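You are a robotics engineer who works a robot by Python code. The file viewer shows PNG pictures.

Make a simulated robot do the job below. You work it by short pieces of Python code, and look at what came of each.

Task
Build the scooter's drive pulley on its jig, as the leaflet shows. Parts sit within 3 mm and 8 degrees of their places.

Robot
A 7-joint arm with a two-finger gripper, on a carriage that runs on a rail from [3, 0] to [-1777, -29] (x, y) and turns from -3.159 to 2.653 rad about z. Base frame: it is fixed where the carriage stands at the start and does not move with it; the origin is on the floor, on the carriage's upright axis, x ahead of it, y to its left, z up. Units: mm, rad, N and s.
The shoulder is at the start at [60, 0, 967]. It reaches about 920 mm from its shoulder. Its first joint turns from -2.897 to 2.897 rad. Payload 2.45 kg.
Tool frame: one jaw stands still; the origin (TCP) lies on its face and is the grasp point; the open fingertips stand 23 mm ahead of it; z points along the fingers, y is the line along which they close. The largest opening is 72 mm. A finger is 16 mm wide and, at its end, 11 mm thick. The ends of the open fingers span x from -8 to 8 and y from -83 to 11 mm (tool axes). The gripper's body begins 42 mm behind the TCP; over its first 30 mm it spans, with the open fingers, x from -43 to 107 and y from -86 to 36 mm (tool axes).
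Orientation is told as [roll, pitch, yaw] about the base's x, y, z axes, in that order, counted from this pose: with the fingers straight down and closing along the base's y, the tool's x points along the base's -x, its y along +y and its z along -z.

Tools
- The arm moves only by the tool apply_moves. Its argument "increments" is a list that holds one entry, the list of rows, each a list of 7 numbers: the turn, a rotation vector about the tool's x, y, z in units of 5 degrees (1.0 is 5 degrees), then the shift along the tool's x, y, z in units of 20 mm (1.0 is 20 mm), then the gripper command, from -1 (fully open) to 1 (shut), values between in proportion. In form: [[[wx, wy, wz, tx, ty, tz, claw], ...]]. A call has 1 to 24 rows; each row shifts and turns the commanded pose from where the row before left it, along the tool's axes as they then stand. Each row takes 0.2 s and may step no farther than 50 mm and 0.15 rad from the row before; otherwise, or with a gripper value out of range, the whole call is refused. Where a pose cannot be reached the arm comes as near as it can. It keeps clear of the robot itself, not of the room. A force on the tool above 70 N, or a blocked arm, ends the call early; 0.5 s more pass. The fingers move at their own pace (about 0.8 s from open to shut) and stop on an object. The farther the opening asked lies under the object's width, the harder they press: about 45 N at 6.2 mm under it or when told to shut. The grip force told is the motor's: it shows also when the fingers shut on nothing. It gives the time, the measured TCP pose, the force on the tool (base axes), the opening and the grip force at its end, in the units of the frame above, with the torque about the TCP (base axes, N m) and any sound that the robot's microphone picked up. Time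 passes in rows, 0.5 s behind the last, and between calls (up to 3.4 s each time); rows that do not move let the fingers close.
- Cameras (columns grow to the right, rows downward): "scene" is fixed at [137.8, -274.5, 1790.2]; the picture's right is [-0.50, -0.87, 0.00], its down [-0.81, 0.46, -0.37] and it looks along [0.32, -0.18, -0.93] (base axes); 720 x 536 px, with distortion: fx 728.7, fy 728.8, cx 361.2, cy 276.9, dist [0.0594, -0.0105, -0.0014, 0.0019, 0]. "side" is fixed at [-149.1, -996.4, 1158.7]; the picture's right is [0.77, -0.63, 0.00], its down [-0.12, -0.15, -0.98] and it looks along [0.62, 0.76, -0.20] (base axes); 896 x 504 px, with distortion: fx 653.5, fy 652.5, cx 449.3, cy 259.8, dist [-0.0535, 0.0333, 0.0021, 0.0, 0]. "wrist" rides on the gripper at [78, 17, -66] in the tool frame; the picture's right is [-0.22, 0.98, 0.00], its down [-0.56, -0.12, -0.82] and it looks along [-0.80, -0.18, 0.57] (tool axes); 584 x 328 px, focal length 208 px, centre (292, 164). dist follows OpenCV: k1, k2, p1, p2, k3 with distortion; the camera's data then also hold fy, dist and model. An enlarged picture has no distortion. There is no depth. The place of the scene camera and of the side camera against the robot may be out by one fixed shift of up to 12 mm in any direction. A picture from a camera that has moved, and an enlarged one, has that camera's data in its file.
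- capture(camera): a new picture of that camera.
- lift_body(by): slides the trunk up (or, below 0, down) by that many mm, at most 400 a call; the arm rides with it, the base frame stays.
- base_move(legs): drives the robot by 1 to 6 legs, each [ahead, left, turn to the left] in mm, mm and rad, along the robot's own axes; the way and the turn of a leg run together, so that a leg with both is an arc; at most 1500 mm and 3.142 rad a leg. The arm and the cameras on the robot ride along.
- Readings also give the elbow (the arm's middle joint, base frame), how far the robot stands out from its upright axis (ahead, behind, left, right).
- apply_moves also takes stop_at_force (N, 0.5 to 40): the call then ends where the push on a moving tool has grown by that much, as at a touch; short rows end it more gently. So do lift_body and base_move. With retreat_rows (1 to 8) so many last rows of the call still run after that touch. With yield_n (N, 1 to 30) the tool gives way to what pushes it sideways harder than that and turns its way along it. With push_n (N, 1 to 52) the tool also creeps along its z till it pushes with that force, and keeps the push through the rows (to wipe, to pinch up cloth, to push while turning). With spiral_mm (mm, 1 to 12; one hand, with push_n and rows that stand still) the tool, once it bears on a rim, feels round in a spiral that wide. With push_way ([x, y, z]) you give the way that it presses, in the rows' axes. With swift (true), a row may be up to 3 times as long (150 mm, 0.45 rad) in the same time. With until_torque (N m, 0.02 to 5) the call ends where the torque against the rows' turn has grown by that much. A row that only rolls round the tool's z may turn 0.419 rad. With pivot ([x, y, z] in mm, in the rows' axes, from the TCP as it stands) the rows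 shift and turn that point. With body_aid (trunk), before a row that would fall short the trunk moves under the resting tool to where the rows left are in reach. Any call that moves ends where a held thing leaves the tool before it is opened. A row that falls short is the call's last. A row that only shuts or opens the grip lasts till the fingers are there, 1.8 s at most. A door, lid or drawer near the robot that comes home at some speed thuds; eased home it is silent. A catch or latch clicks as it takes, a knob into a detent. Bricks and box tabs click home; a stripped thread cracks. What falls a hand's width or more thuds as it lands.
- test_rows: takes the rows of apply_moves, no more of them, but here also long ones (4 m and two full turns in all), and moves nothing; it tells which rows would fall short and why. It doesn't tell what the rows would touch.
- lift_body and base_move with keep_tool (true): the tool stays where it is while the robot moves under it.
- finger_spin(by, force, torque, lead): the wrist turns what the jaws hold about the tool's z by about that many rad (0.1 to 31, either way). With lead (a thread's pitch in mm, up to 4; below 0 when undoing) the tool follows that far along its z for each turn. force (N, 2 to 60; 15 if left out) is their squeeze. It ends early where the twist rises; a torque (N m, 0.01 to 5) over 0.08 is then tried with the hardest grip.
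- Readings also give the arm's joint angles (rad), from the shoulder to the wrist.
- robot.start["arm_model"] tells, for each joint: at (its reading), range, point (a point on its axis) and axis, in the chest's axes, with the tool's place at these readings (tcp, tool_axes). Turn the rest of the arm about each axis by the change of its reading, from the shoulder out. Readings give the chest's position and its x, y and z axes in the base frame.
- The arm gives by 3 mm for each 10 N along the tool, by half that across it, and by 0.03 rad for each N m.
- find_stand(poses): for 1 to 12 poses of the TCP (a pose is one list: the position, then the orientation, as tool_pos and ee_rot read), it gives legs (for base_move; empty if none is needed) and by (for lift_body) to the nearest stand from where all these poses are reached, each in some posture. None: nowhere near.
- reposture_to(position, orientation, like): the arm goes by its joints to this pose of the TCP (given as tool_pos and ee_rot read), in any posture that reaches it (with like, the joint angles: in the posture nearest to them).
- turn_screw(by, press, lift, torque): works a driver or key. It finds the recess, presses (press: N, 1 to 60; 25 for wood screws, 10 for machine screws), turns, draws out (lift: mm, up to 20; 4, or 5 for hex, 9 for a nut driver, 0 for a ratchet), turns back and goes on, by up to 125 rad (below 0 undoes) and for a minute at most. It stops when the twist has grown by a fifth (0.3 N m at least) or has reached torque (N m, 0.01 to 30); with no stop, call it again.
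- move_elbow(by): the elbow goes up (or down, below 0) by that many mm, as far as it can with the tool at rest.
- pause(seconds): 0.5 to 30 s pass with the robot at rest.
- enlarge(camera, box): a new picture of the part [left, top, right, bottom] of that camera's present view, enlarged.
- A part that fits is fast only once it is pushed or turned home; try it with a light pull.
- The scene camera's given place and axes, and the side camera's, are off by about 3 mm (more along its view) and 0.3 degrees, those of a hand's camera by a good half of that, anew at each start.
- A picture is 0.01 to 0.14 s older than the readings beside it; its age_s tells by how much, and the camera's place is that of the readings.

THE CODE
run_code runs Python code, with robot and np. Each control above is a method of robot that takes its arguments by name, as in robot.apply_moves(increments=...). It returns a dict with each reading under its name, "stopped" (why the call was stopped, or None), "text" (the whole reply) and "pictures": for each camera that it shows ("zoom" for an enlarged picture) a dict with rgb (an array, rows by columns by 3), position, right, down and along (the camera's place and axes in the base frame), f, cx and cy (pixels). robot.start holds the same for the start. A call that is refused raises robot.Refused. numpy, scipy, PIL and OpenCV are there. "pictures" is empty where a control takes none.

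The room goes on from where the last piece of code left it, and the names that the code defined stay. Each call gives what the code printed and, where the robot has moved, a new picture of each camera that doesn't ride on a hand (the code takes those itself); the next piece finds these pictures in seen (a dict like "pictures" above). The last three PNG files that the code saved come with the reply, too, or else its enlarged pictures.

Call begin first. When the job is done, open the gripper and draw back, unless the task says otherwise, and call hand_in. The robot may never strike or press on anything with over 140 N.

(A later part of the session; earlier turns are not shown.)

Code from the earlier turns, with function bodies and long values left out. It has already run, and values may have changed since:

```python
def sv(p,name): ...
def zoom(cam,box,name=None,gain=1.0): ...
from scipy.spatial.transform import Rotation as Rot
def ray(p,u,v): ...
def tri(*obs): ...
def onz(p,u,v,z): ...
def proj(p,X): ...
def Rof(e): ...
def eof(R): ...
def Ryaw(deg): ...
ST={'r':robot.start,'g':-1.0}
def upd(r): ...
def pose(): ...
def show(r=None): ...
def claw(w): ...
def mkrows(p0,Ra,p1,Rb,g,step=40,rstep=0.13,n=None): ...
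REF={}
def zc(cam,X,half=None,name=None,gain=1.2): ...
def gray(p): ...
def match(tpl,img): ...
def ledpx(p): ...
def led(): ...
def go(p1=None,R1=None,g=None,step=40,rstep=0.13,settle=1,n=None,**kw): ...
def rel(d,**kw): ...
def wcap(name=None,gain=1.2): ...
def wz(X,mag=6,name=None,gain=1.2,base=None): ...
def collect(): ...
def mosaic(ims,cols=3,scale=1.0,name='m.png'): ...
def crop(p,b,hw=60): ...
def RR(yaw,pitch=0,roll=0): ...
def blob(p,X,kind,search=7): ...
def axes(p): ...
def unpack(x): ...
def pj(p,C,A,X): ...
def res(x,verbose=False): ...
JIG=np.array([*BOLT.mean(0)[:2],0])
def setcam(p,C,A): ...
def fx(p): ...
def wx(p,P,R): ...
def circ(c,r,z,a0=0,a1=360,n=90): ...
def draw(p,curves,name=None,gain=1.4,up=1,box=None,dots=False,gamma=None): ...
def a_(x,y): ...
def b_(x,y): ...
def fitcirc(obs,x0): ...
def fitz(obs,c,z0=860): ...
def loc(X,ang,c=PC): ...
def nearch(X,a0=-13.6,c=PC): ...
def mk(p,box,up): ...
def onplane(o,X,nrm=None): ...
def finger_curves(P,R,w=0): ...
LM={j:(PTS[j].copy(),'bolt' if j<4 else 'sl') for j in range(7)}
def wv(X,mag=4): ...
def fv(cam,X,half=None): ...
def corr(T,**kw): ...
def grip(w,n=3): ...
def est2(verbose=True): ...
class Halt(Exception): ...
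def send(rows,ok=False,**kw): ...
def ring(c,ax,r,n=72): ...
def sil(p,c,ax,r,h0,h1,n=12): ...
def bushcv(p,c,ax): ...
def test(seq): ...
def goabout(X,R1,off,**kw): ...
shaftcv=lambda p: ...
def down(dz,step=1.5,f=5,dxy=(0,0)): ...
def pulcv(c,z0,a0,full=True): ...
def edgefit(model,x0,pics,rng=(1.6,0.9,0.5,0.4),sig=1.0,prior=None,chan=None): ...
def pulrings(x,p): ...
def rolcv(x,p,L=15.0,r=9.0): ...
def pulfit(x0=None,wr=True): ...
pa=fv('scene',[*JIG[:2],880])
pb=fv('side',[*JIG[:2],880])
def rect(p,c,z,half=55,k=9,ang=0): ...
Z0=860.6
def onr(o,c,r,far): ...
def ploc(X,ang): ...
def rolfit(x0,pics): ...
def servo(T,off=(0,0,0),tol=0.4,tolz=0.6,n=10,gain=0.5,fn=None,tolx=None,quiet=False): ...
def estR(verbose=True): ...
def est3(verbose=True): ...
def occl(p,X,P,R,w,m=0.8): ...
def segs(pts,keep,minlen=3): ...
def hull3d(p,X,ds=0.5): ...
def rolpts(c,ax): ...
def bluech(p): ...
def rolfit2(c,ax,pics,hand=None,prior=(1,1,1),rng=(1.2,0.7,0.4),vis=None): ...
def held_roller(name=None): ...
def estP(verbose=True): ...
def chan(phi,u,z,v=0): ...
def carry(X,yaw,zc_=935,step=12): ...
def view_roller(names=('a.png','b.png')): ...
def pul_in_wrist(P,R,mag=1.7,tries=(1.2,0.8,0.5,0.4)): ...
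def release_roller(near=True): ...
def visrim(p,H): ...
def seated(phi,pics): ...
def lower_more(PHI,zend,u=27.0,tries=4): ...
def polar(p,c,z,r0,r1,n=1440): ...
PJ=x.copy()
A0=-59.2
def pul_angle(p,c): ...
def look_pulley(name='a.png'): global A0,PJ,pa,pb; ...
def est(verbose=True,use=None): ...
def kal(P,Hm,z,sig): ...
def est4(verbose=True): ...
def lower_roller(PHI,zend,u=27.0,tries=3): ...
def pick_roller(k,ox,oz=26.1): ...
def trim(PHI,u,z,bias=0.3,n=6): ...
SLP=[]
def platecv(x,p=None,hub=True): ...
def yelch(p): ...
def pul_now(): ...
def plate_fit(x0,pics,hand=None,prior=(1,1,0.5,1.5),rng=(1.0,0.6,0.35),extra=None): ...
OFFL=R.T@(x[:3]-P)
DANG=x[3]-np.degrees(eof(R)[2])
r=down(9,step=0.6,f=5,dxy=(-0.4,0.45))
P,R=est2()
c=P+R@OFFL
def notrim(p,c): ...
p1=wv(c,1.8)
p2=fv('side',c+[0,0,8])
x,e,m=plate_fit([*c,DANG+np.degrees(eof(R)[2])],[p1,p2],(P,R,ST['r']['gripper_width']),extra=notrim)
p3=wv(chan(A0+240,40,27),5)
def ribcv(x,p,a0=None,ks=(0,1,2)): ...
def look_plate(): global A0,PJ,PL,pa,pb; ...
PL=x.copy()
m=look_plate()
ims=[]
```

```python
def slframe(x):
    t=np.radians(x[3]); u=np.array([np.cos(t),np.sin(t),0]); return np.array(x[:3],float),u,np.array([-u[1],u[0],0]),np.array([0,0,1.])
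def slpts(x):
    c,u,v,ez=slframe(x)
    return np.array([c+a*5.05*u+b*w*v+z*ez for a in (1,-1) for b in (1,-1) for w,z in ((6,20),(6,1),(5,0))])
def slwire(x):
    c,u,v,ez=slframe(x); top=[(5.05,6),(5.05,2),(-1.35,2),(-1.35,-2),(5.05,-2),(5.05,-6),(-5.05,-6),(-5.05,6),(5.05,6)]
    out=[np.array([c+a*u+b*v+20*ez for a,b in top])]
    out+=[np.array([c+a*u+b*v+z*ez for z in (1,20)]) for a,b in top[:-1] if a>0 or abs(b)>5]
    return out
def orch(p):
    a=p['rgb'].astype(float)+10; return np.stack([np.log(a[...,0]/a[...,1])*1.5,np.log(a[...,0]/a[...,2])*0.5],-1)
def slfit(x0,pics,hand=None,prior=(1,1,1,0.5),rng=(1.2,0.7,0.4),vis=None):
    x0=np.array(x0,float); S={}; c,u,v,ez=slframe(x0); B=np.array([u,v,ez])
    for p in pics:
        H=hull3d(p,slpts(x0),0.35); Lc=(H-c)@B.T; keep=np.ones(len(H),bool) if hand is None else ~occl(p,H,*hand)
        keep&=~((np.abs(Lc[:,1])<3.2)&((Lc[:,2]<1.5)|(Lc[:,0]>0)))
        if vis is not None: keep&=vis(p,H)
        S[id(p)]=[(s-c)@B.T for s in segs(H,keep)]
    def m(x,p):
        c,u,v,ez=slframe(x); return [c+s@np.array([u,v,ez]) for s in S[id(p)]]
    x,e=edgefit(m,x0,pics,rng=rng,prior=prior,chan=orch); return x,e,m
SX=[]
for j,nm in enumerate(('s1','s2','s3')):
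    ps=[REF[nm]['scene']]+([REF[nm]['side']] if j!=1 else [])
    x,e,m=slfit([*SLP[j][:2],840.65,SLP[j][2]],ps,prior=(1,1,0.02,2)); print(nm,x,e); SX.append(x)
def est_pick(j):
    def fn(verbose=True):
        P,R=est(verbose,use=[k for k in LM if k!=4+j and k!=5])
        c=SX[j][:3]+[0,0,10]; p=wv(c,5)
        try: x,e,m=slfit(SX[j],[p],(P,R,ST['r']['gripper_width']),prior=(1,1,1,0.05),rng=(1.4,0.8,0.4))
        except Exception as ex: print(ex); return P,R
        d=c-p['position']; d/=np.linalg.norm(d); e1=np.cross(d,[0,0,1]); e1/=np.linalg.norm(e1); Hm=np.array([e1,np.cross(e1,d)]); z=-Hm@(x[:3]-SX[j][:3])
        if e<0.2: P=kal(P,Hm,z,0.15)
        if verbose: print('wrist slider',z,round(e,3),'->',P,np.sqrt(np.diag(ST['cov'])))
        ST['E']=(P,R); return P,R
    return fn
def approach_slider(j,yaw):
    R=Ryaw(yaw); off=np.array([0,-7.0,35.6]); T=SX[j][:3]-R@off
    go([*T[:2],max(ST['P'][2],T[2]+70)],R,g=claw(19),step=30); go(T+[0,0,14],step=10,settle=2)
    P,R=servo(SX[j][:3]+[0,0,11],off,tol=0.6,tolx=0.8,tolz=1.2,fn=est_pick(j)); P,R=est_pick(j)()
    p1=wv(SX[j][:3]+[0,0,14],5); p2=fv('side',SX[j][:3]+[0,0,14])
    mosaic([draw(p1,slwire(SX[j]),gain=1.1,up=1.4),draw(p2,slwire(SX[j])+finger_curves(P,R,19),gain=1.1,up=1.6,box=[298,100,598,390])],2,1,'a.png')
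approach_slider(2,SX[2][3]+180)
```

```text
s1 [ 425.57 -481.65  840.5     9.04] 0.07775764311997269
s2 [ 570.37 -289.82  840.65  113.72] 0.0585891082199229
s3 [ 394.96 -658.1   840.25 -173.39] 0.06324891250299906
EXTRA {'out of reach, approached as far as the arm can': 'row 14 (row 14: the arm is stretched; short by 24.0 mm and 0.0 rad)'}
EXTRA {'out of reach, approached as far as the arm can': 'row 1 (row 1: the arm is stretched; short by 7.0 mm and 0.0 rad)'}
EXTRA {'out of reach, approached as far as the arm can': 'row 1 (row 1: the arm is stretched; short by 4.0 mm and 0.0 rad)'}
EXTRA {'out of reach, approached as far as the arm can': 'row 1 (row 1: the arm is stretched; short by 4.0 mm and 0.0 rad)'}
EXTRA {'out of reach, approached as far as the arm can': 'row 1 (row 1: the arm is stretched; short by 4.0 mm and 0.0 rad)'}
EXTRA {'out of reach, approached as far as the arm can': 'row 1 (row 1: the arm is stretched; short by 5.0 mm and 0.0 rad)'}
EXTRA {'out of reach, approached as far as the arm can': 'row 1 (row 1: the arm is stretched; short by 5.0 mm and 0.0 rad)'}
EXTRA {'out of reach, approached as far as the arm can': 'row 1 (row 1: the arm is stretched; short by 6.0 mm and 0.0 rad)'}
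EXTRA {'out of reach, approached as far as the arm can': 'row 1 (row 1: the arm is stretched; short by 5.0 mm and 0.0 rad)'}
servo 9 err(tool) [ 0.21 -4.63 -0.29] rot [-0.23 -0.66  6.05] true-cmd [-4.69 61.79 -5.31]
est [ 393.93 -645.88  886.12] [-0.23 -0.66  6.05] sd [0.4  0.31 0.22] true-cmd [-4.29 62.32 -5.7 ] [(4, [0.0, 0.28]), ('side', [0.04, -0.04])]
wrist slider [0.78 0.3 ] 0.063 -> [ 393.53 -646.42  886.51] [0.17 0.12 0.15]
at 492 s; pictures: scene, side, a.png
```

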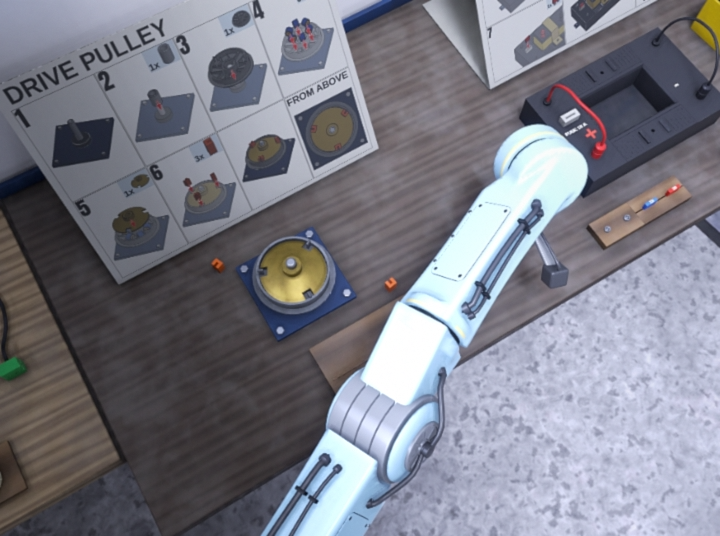

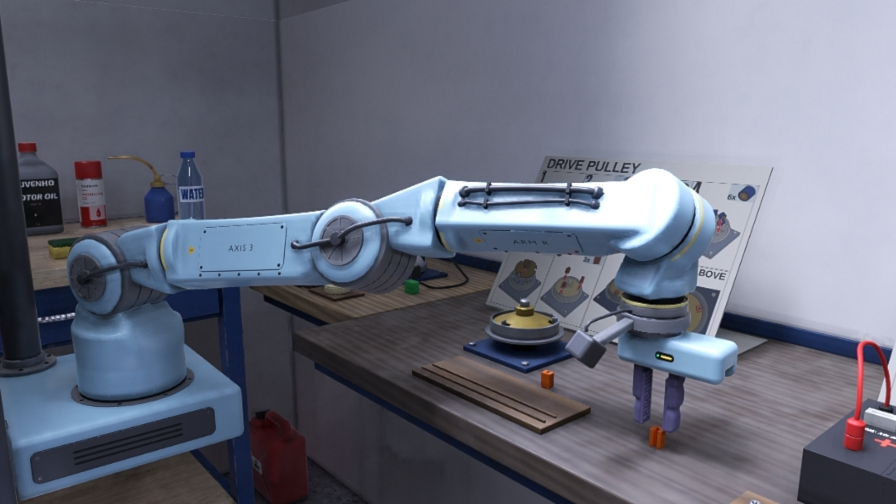

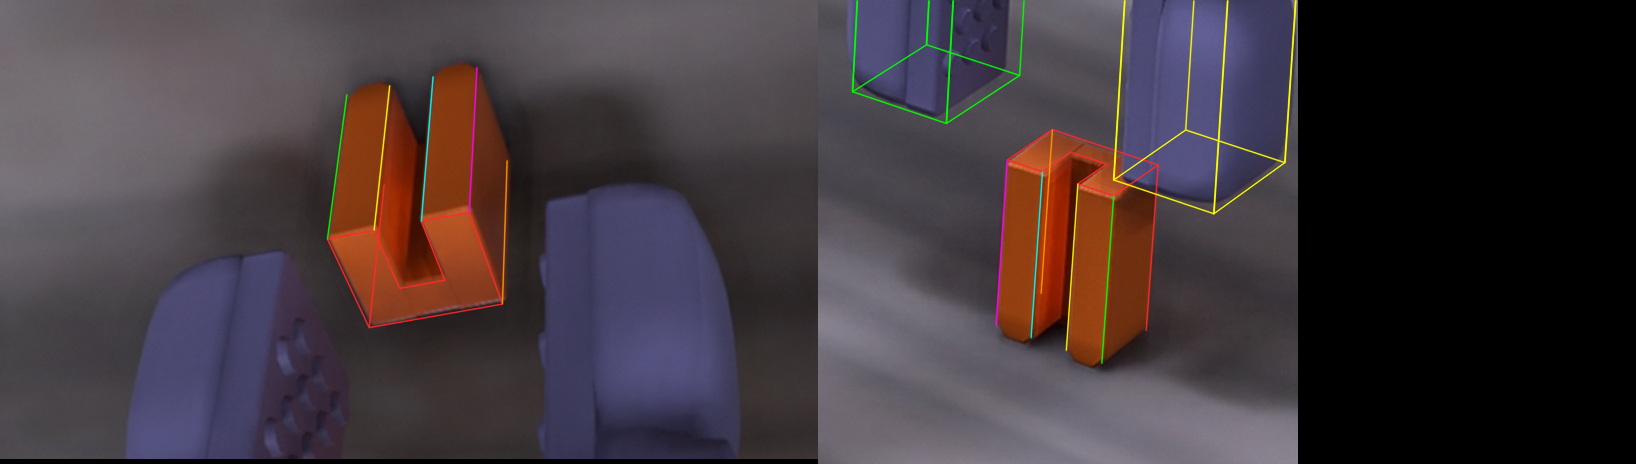

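```python
ST['P'],ST['R']=ST['E'][0].copy(),pose()[1]
_send=send
def send(rows,ok=False,**kw):
    r=_send(rows,ok=ok,**kw)
    if any('out of reach' in k for k in r):
        ST['P'],ST['R']=pose(); raise Halt('out of reach')
    return r
rel([-12,25,25],step=8,settle=2); show(); P,R=est3(); print(np.degrees(eof(ST['R'])))
yaw3=SX[2][3]+180; R3=RR(yaw3,-15)
def sl_off(R,gap=1.0,depth=7.0):
    """tool coordinates of the slider's bottom middle when its top is depth up the pad"""
    return np.array([0,-6.0-gap,22.6])+R.T@np.array([0,0,-(20-depth)])
off=sl_off(R3); print(off); T=SX[2][:3]-R3@off
test([(T+[-10,20,35],R3),(T+[0,0,20],R3),(T,R3),(T+[3,-8,0],R3)])
```

```text
t 493.7 pos [ 382.8 -619.6  911.6] rot [-0.23 -0.63  6.07] F [0.4, 0.2, 0.2] M [0.0, 0.01, -0.01] w 19.6 gf 0.2 stop None
est [ 383.13 -619.61  911.58] [-0.23 -0.67  6.03] sd [0.34 0.3  0.22] true-cmd [1.61 1.81 0.07] [(1, [0.05, 0.11]), (4, [-0.47, -0.13]), ('side', [0.01, -0.19])]
[-0.23 -0.63  6.07]
[ 3.36 -7.   35.16]
every row is in reach
at 494 s; pictures: scene, side, 2530_zoom.png, 2531_zoom.png, 2532_zoom.png
```

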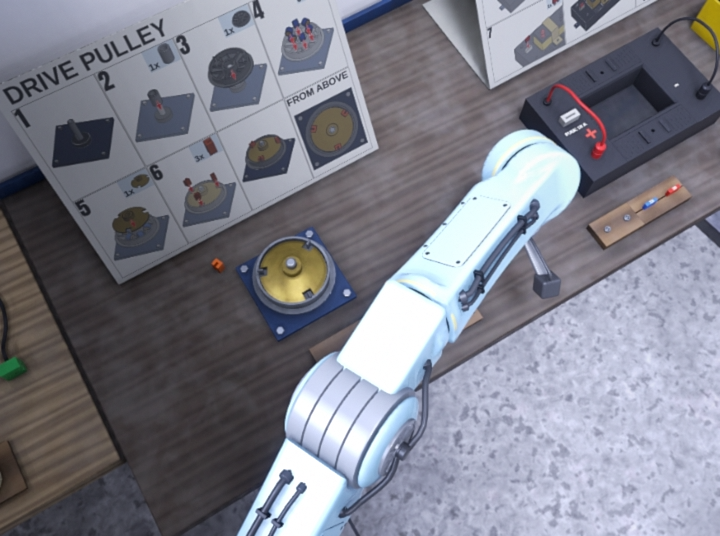

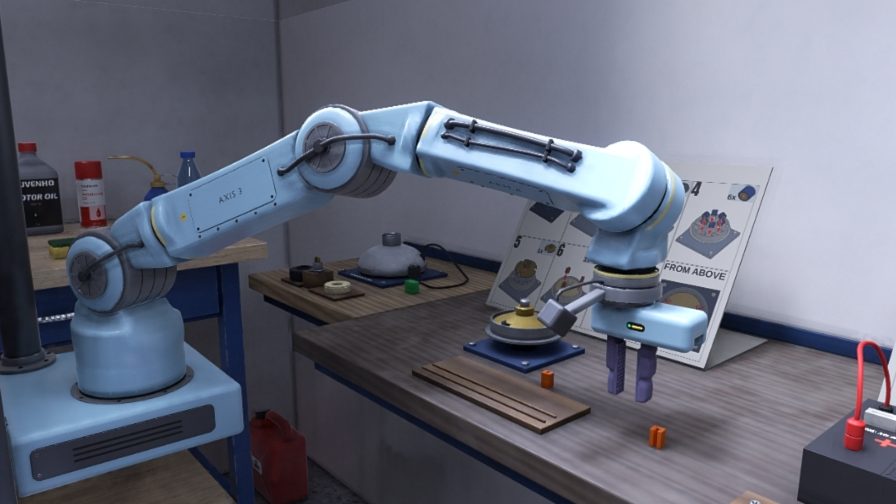

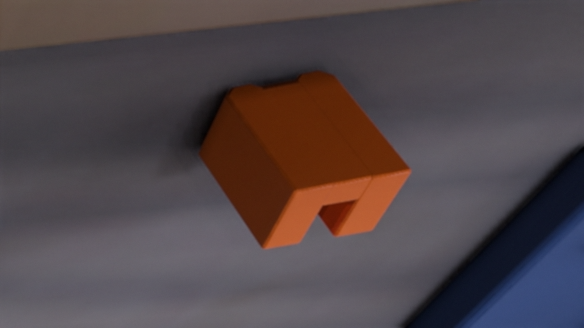

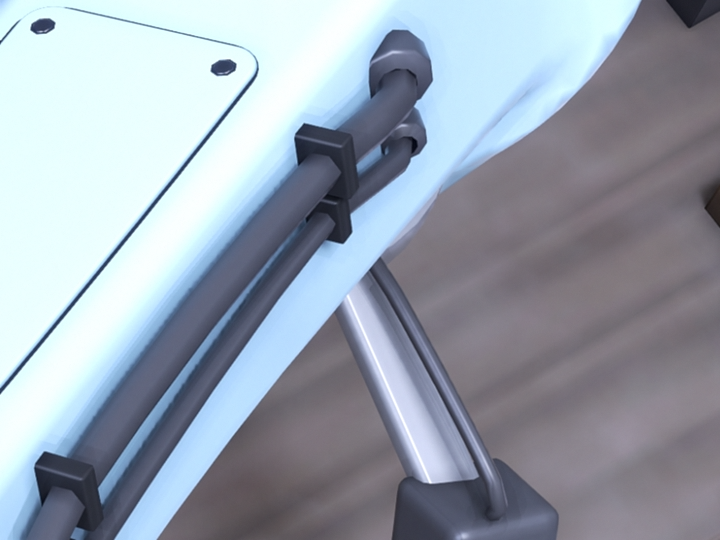

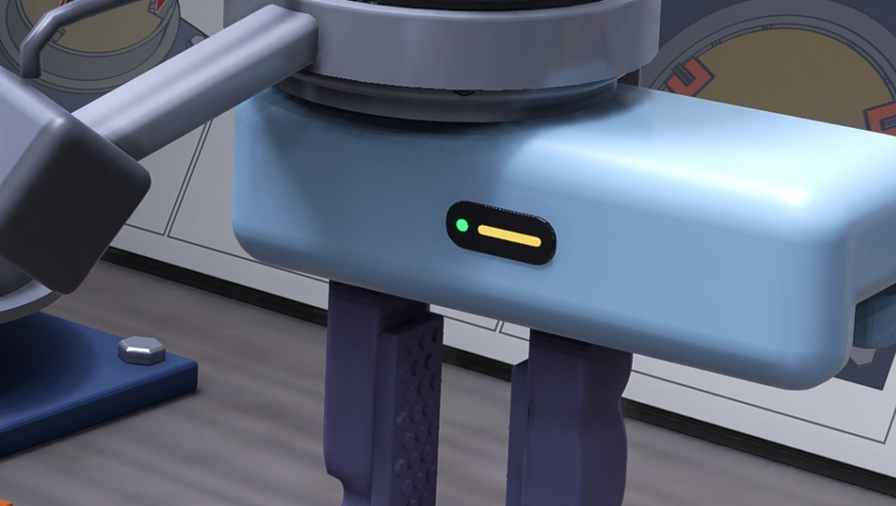

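```python
ST['P']=ST['P']+np.array([1.2,1.4,0])
def approach_slider(j,R,depth=7.0,via=None):
    off=sl_off(R,1.2,depth); T=SX[j][:3]-R@off
    if via is not None: go(via,R,g=claw(19),step=25,rstep=0.08)
    else: go([*T[:2],max(ST['P'][2],T[2]+70)],R,g=claw(19),step=30)
    go(T+[0,0,16],step=8,settle=2)
    P,R=servo(SX[j][:3]+[0,0,12],off,tol=0.6,tolx=0.8,tolz=1.2,fn=est_pick(j)); P,R=est_pick(j)()
    p1=wv(SX[j][:3]+[0,0,14],5); p2=fv('side',SX[j][:3]+[0,0,14])
    mosaic([draw(p1,slwire(SX[j]),gain=1.1,up=1.4),draw(p2,slwire(SX[j])+finger_curves(P,R,19),gain=1.1,up=1.6,box=[298,100,598,390])],2,1,'a.png')
approach_slider(2,R3,6.3,via=T+[-8,18,35]); print(ST['r']['joint angles'])
```

```text
servo 2 err(tool) [-0.48 -0.05  0.09] rot [  0.15 -15.24   6.6 ] true-cmd [-0.97 -2.14 -1.29]
est [ 387.76 -651.58  887.56] [  0.15 -15.24   6.6 ] sd [0.38 0.3  0.22] true-cmd [-0.91 -1.98 -1.47] [(4, [-0.07, 0.19]), ('side', [0.07, -0.06])]
wrist slider [0.23 0.31] 0.039 -> [ 387.7  -651.74  887.75] [0.2  0.12 0.15]
[1.148, 1.176, -0.075, 0.576, -0.136, 1.587, -1.833]
at 498 s; pictures: scene, side, a.png
```

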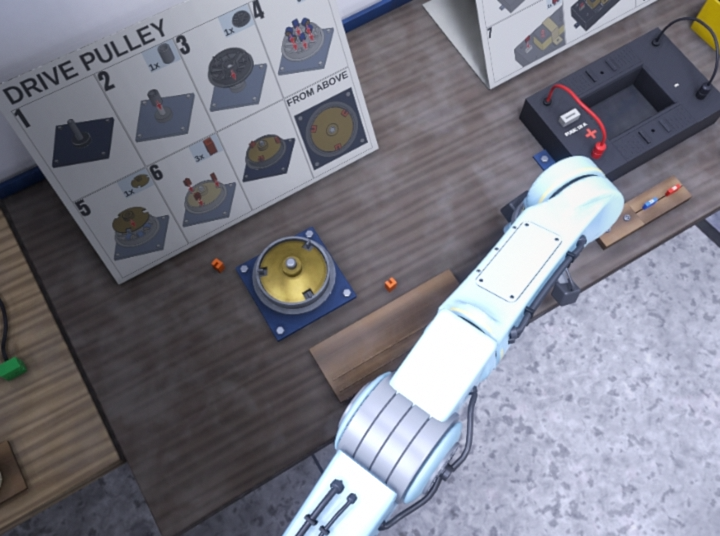

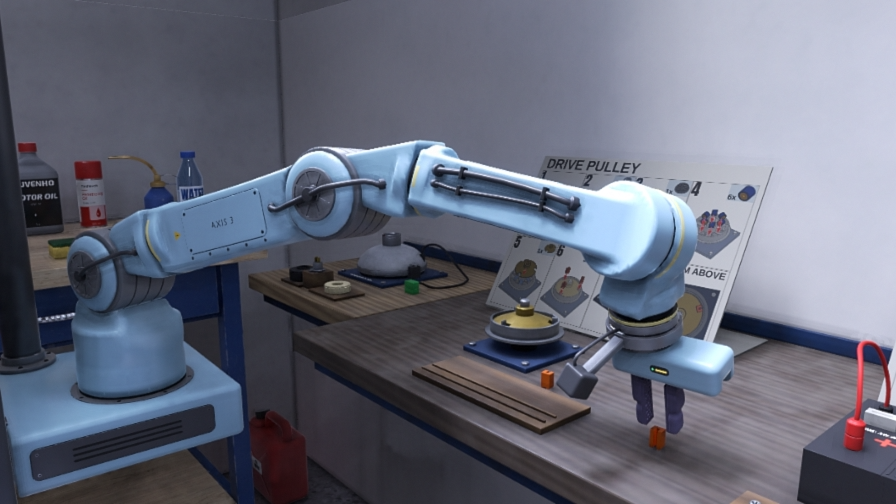

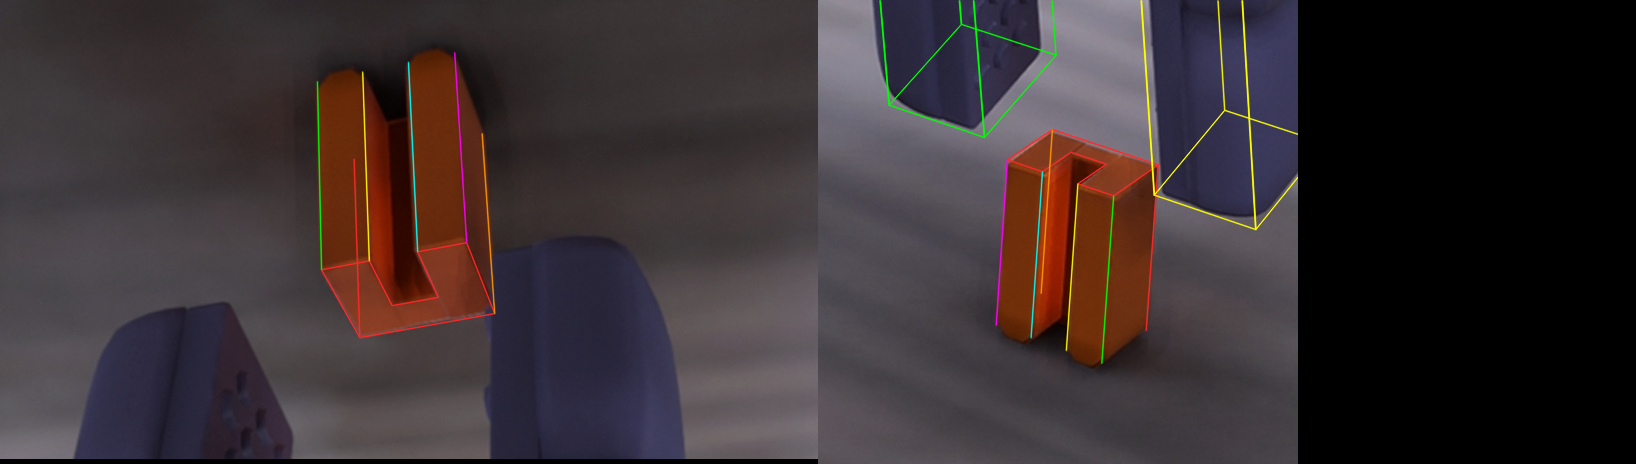

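```python
def slpts_R(c,B): return c+np.array([[a*5.05,b*w,z] for a in (1,-1) for b in (1,-1) for w,z in ((6,20),(6,1),(5,0))])@B.T
def slwire_R(c,B):
    top=[(5.05,6),(5.05,2),(-1.35,2),(-1.35,-2),(5.05,-2),(5.05,-6),(-5.05,-6),(-5.05,6),(5.05,6)]
    return [c+np.array([[a,b,20] for a,b in top])@B.T]+[c+np.array([[a,b,z] for z in (1,20)])@B.T for a,b in top[:-1] if a>0 or abs(b)>5]
def slfit6(c0,B0,pics,hand,prior=(1,1,1,1.5,1.5,0.5),rng=(1.2,0.7,0.4),vis=None):
    S={}
    for p in pics:
        H=hull3d(p,slpts_R(c0,B0),0.3); Lc=(H-c0)@B0; keep=~occl(p,H,*hand)
        keep&=~((np.abs(Lc[:,1])<3.2)&((Lc[:,2]<1.5)|(Lc[:,0]>0)))
        if vis is not None: keep&=vis(p,H)
        S[id(p)]=[(s-c0)@B0 for s in segs(H,keep)]
    def un(x): return c0+x[:3],B0@Rot.from_rotvec(np.radians(x[3:])).as_matrix()
    def m(x,p):
        c,B=un(x); return [c+s@B.T for s in S[id(p)]]
    x,e=edgefit(m,np.zeros(6),pics,rng=rng,prior=prior,chan=orch); return (*un(x),e)
def held_slider(name='a.png',fn=None):
    P,R=(fn or est2)(False); c=P+R@ST['so']; B=R@ST['sB']; hand=(P,R,ST['r']['gripper_width'])
    p1=wv(c+[0,0,10],5); p2=fv('side',c+[0,0,10])
    for it in range(2): c,B,e=slfit6(c,B,[p1,p2],hand)
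    print('slider in tool',R.T@(c-P),'change',R.T@(c-P)-ST['so'],'tilt (own axes)',np.degrees(Rot.from_matrix((R@ST['sB']).T@B).as_rotvec()),round(e,3))
    mosaic([draw(p1,slwire_R(c,B),gain=1.1,up=1.4),draw(p2,slwire_R(c,B),gain=1.1,up=2.2,box=[338,150,558,360])],2,1,name)
    return R.T@(c-P),R.T@B
def grip_slider(j,depth):
    R=ST['R']; fn=est_pick(j); off=sl_off(R,1.2,depth); P,R=ST['E']
    r=down((P+R@off)[2]-SX[j][2],step=1.5,f=3); assert not r['stopped']
    off=sl_off(R,0.4,depth); P,R=servo(SX[j][:3],off,tol=0.4,tolx=0.7,tolz=0.45,fn=fn,n=12)
    send([[0,0,0,0,0,0,claw(14.5)]]*2); send([[0,0,0,0,0,0,1]]*2); show()
    so=R.T@(SX[j][:3]-P); so[1]=-4.6; c,u,v,ez=slframe(SX[j]); B=R.T@np.array([u,v,ez]).T
    vy=np.array([0,np.sign(B[1,1]),0]); uu=np.cross(vy,B[:,2]); uu/=np.linalg.norm(uu); ST['sB']=np.array([uu,vy,np.cross(uu,vy)]).T; ST['so']=so
    LM.pop(4+j,None)
    rel([0,0,8],step=2,settle=2); show()
grip_slider(2,6.3)
so,sB=held_slider(fn=est3)
```

```text
mean F [0.07, 0.47, -0.35]
t 500.0 pos [ 389.  -651.2  877.6] rot [  0.29 -15.3    6.59] F [0.2, -0.8, 0.0] M [-0.01, 0.02, -0.05] w 19.6 gf 0.1 stop None
servo 6 err(tool) [0.18 0.19 0.35] rot [  0.14 -15.2    6.58] true-cmd [ 0.2  -1.95 -0.3 ]
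t 506.0 pos [ 387.5 -652.7  876.4] rot [ -0.06 -15.24   6.76] F [0.9, 0.3, -0.6] M [0.01, 0.02, -0.03] w 11.0 gf 44.6 stop None
t 507.3 pos [ 387.4 -651.3  883.6] rot [ -0.06 -15.24   6.76] F [-1.1, -0.3, -0.7] M [0.0, -0.01, 0.0] w 11.0 gf 45.1 stop None
slider in tool [ 3.28 -5.04 36.03] change [-0.5  -0.44 -0.14] tilt (own axes) [0.91 0.08 2.54] 0.084
at 507 s; pictures: scene, side, a.png
```

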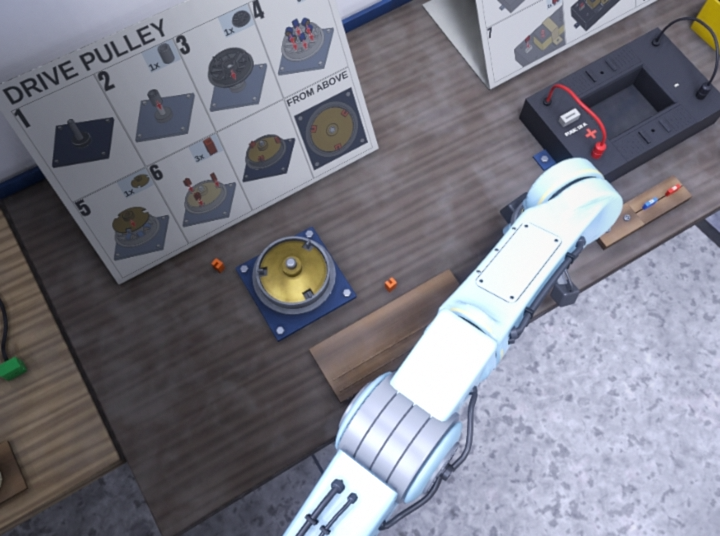

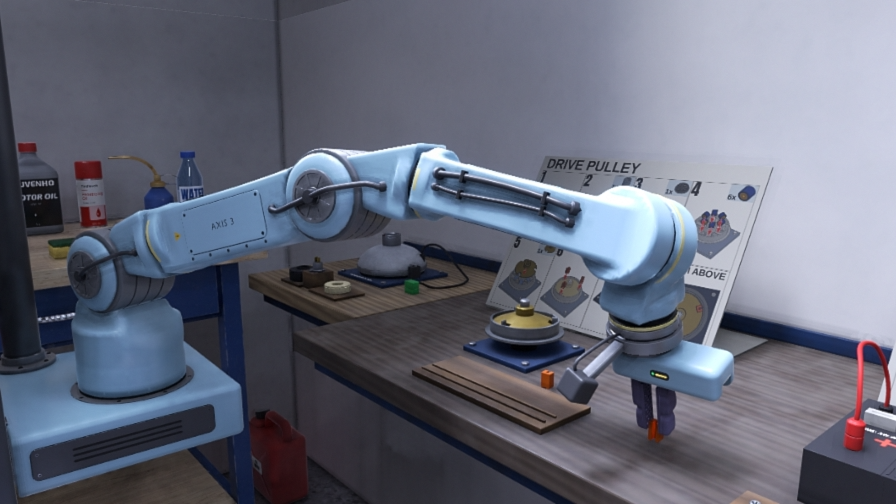

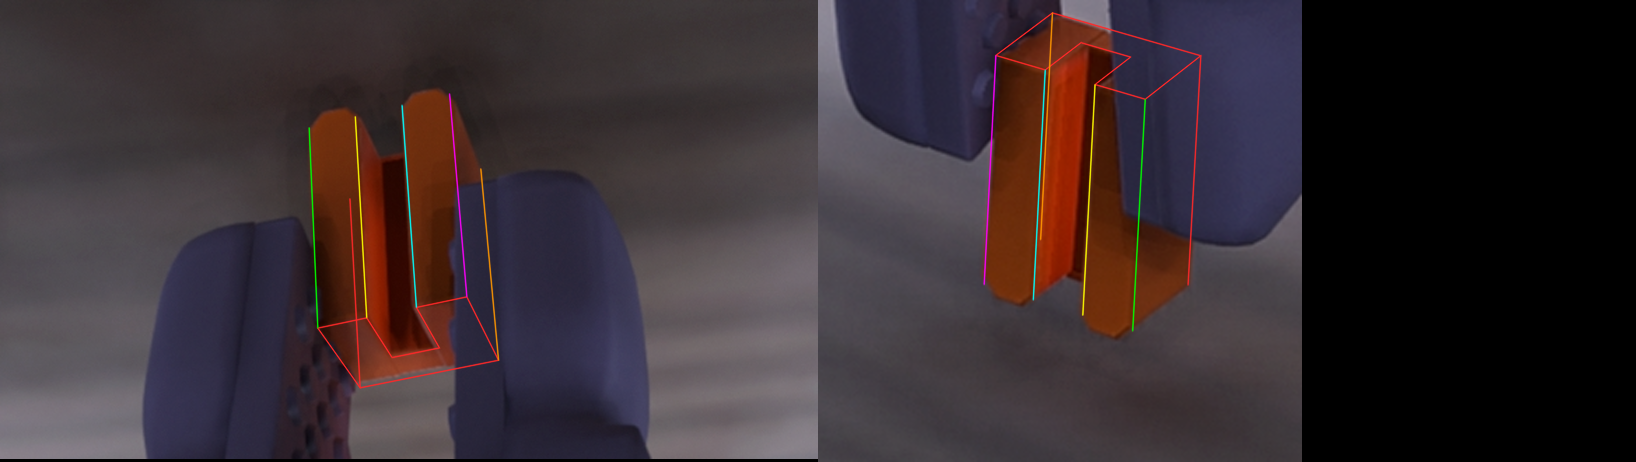

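```python
def sl_edges(dm):
    D,W,S,SD=dm; d=D/2; w=W/2; s=S/2; b=d-SD
    top=[(d,w),(d,s),(b,s),(b,-s),(d,-s),(d,-w),(-d,-w),(-d,w),(d,w)]; E=[]
    for (a0,b0),(a1,b1) in zip(top[:-1],top[1:]):
        L=np.hypot(a1-a0,b1-b0); t=np.linspace(0.12,0.88,8)[:,None]; E.append(np.c_[np.array([a0,b0])*(1-t)+np.array([a1,b1])*t,np.full(8,20.)])
    for a0,b0 in top[:-1]:
        if abs(a0-b)>1e-6: E.append(np.array([[a0,b0,z] for z in np.linspace(2,19.3,24)]))
    for sg in (1,-1):
        for a0 in (d,-d): E.append(np.array([[a0,sg*y,0] for y in np.linspace(s+1.15,w-1.15,5)]))
        for y in (s+1,w-1): E.append(np.array([[a0,sg*y,0] for a0 in np.linspace(-d+1,d-1,10)]))
    return E
DM=np.array([10.0,12.0,4.0,6.4])
def sl_vis(p,c,B,L):
    C=(p['position']-c)@B; D,W,S,SD=DM; out=np.ones(len(L),bool); m=0.12
    for lo,hi in (([-D/2,S/2,1],[D/2,W/2,20]),([-D/2,-W/2,1],[D/2,-S/2,20]),([-D/2,-S/2-1,1.2],[D/2-SD,S/2+1,20]),([-D/2,S/2+1,0],[D/2,W/2-1,2]),([-D/2,-W/2+1,0],[D/2,-S/2-1,2])):
        d=L-C; t0=(np.array(lo)+m-C)/d; t1=(np.array(hi)-m-C)/d; tn=np.minimum(t0,t1).max(1); tf=np.maximum(t0,t1).min(1); out&=~((tn<tf)&(tn<1))
    return out
def slfit7(c0,B0,pics,hand,prior=(1,1,1,1.5,1.5,1.5),rng=(0.7,0.45,0.3),vis=None,dims=False):
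    K={}
    for p in pics:
        K[id(p)]=[]
        for L in sl_edges(DM):
            X=c0+L@B0.T; k=sl_vis(p,c0,B0,L)
            if hand is not None: k&=~occl(p,X,*hand,m=0.5)
            if vis is not None: k&=vis(p,X)
            K[id(p)].append(k)
    def un(x): return c0+x[:3],B0@Rot.from_rotvec(np.radians(x[3:6])).as_matrix()
    def m(x,p):
        c,B=un(x); out=[]
        for L,k in zip(sl_edges(DM+(x[6:] if dims else 0)),K[id(p)]): out+=segs(c+L@B.T,k)
        return out
    x,e=edgefit(m,np.zeros(10 if dims else 6),pics,rng=rng,prior=list(prior)+([0.5]*4 if dims else []))
    return (*un(x),e,x,m)
P,R=ST['E']; c=P+R@so; hand=(P,R,11.0); p1=wv(c+[0,0,10],5); p2=fv('side',c+[0,0,10])
c2,B2,e,x,m=slfit7(c,R@ST['sB'],[p1,p2],hand,dims=True); print(R.T@(c2-P),x,DM+x[6:],e)
mosaic([draw(p1,m(x,p1),gain=1.5,up=2.4,box=[170,20,420,300]),draw(p2,m(x,p2),gain=1.5,up=3.2,box=[358,150,538,360])],2,1,'a.png')
```

```text
[ 3.65 -4.99 35.91] [-0.39  0.01  0.01  0.02  0.24  2.04 -0.93  0.08 -0.4  -0.56] [ 9.07 12.08  3.6   5.84] 0.050951704809122166
at 507 s; pictures: a.png
```

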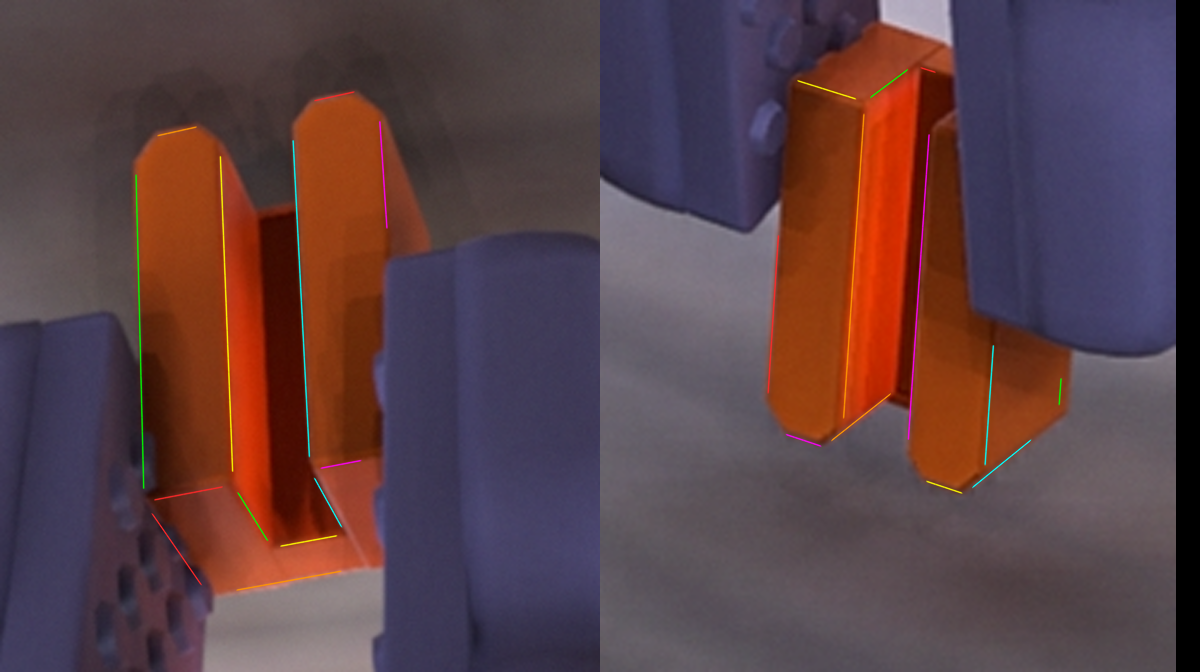

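```python
ST['so']=np.array([3.35,-5.02,36.0]); ST['sB']=ST['sB']@Rot.from_rotvec(np.radians([0.4,0.15,2.1])).as_matrix()
def sl_target(k):
    a=A0+120*k; an=PL[3]+120*np.round((a-PL[3])/120); t=np.radians(a); u=np.array([np.cos(t),np.sin(t),0]); v=np.array([-u[1],u[0],0])
    rib=np.array([*PJ[:2],Z0])+40*u; tn=np.radians(an); notch=np.array([PL[0]+40*np.cos(tn),PL[1]+40*np.sin(tn),Z0]); d=notch-rib
    lo=39.0+d@u; hi=40.5; X=np.array([*PJ[:2],Z0])+u*(lo+hi)/2+v*(d@v)/2
    print('notch - rib: radial',round(d@u,2),'sideways',round(d@v,2),'window',round(lo,2),hi)
    return X,np.array([u,v,[0,0,1.]]).T
XT,BT=sl_target(2); RT=BT@ST['sB'].T; print(np.degrees(eof(RT)))
def sl_loc(P,R): return BT.T@(P+R@ST['so']-XT)
def sl_view(names=('a.png','b.png')):
    P,R=ST['E']; c=P+R@ST['so']; B=R@ST['sB']; p1=wv(c+[0,0,2],4.5); p2=fv('side',c+[0,0,4]); cv=pulcv(PJ,Z0,A0,False)[1:]+platecv(PL,hub=False)
    draw(p1,slwire_R(c,B)+cv,names[0],1.4,2); draw(p2,slwire_R(c,B)+cv,names[1],1.4,3.2,box=[298,140,598,370])
def sl_carry(zc_=905):
    off=ST['so']; c=ST['P']+ST['R']@off
    goabout([c[0],c[1]+(15 if c[1]<-600 else 0),zc_],ST['R'],off,step=8,settle=0)
    goabout([XT[0],XT[1],zc_],RT,off,step=12,rstep=0.08,settle=0)
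    goabout(XT+[0,0,40],RT,off,step=4,settle=2)
sl_carry(); show()
P,R=servo(XT+[0,0,38.5],ST['so'],tol=0.3,tolx=0.35,tolz=0.8,n=14); P,R=est2(); print(sl_loc(P,R), np.degrees(Rot.from_matrix(BT.T@R@ST['sB']).as_rotvec()))
sl_view()
```

```text
notch - rib: radial 0.19 sideways -0.19 window 39.19 40.5
[  0.41 -15.04   0.1 ]
t 515.2 pos [ 448.8 -369.1  935.7] rot [  0.46 -15.13   0.46] F [-0.1, 0.1, 0.9] M [-0.02, 0.01, 0.03] w 11.0 gf 44.8 stop None
servo 9 err(tool) [0.03 0.21 0.  ] rot [  0.41 -15.04   0.44] true-cmd [-2.28 -1.48 -0.69]
est [ 450.84 -368.6   934.78] [  0.41 -15.05   0.44] sd [0.13 0.12 0.14] true-cmd [-2.26 -1.47 -0.69] [(1, [0.02, 0.0]), ('side', [0.03, 0.01])]
[-0.04  0.21 38.51] [-0.    0.01  0.35]
at 522 s; pictures: scene, side, a.png, b.png
```

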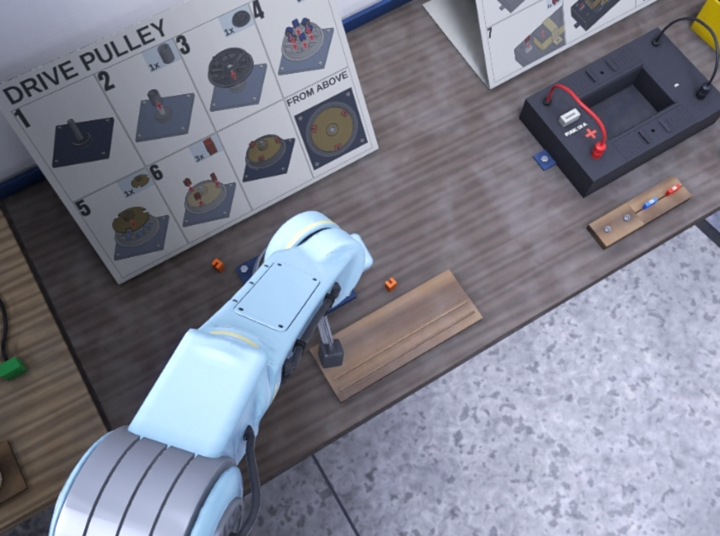

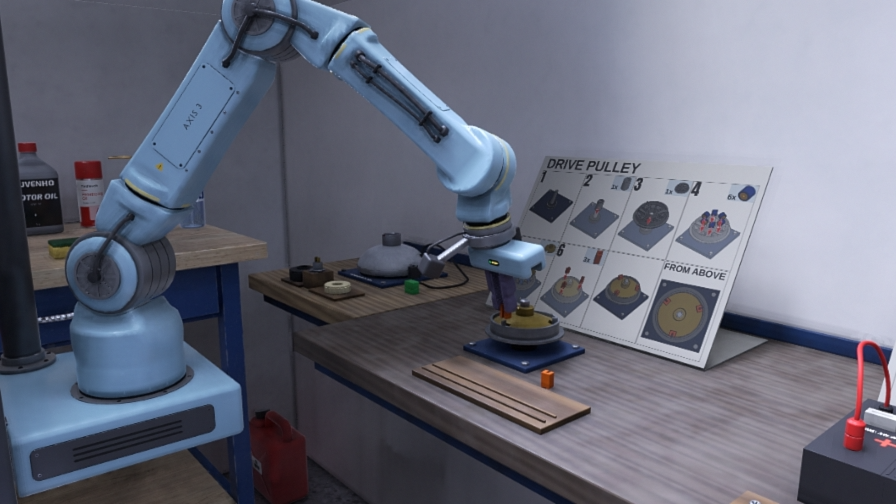

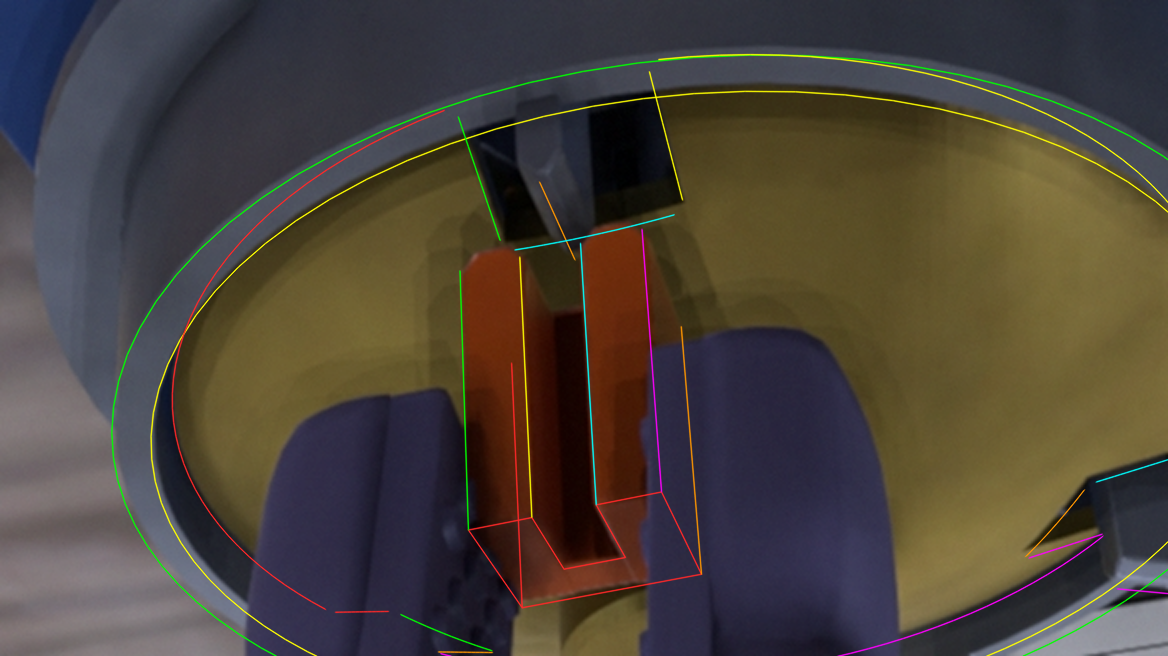

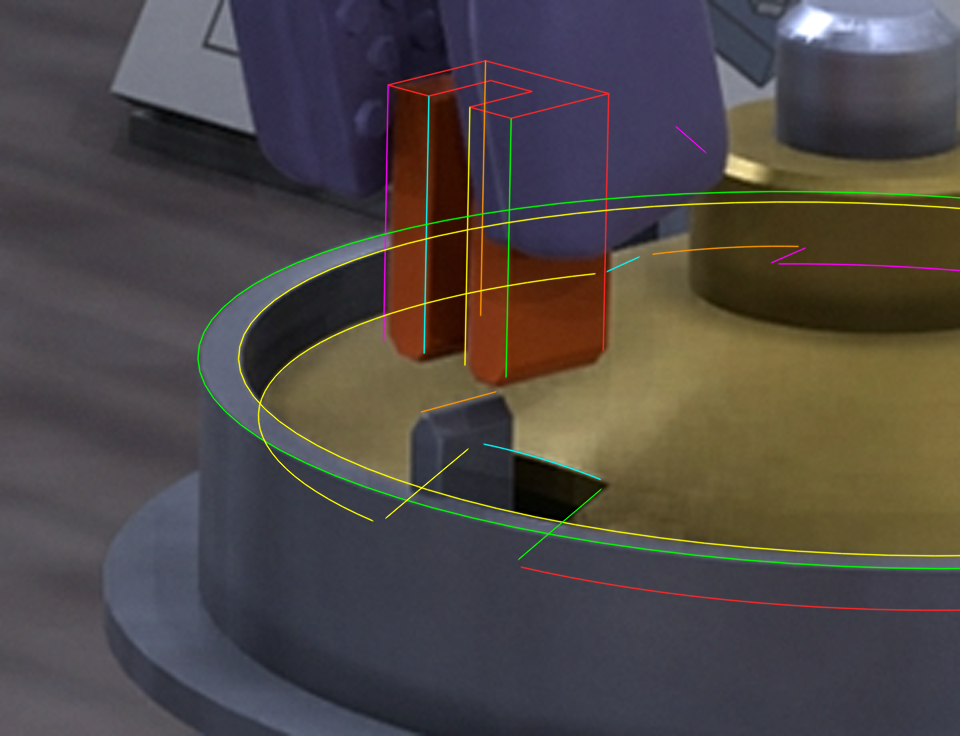

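```python
def sl_stage(z,f=3,fn=None,step=0.7,corr=0.5):
    P,R=ST['E']; q=sl_loc(P,R); e=BT@np.array([BIAS[0]-q[0],BIAS[1]-q[1],0])
    r=down(q[2]-z,step=step,f=f,dxy=tuple(corr*e[:2])); P,R=(fn or est2)(False); q=sl_loc(P,R); print('slider at',q); return q,r
def sl_servo(z,fn=None,tol=0.35,tolx=0.3,tolz=0.8,n=14):
    P,R=servo(XT+BT@np.array([*BIAS,z]),ST['so'],tol=tol,tolx=tolx,tolz=tolz,n=n,fn=fn,gain=0.45); print('slider at',sl_loc(P,R))
BIAS=[0.0,-0.15]
q,r=sl_stage(32.5)
if not r['stopped']:
    sl_servo(31.5,tol=0.4,tolz=0.9)
    q,r=sl_stage(27)
sl_view()
```

```text
mean F [0.31, -0.01, 0.11]
t 523.9 pos [ 450.3 -369.2  929.3] rot [  0.46 -15.01   0.46] F [0.6, -0.4, 0.4] M [0.02, -0.01, 0.02] w 11.0 gf 44.5 stop None
slider at [ 0.35 -0.21 32.89]
servo 11 err(tool) [-0.15  0.27  0.14] rot [  0.55 -15.09   0.42] true-cmd [-3.05 -2.16  0.02]
slider at [ 0.19  0.11 31.59]
mean F [-0.03, 0.03, -0.16]
t 534.0 pos [ 451.6 -368.6  924.3] rot [  0.46 -15.13   0.46] F [-1.3, 0.3, 0.6] M [0.01, 0.02, -0.02] w 11.0 gf 44.6 stop None
slider at [-0.37 -0.34 27.65]
at 534 s; pictures: scene, side, a.png, b.png
```

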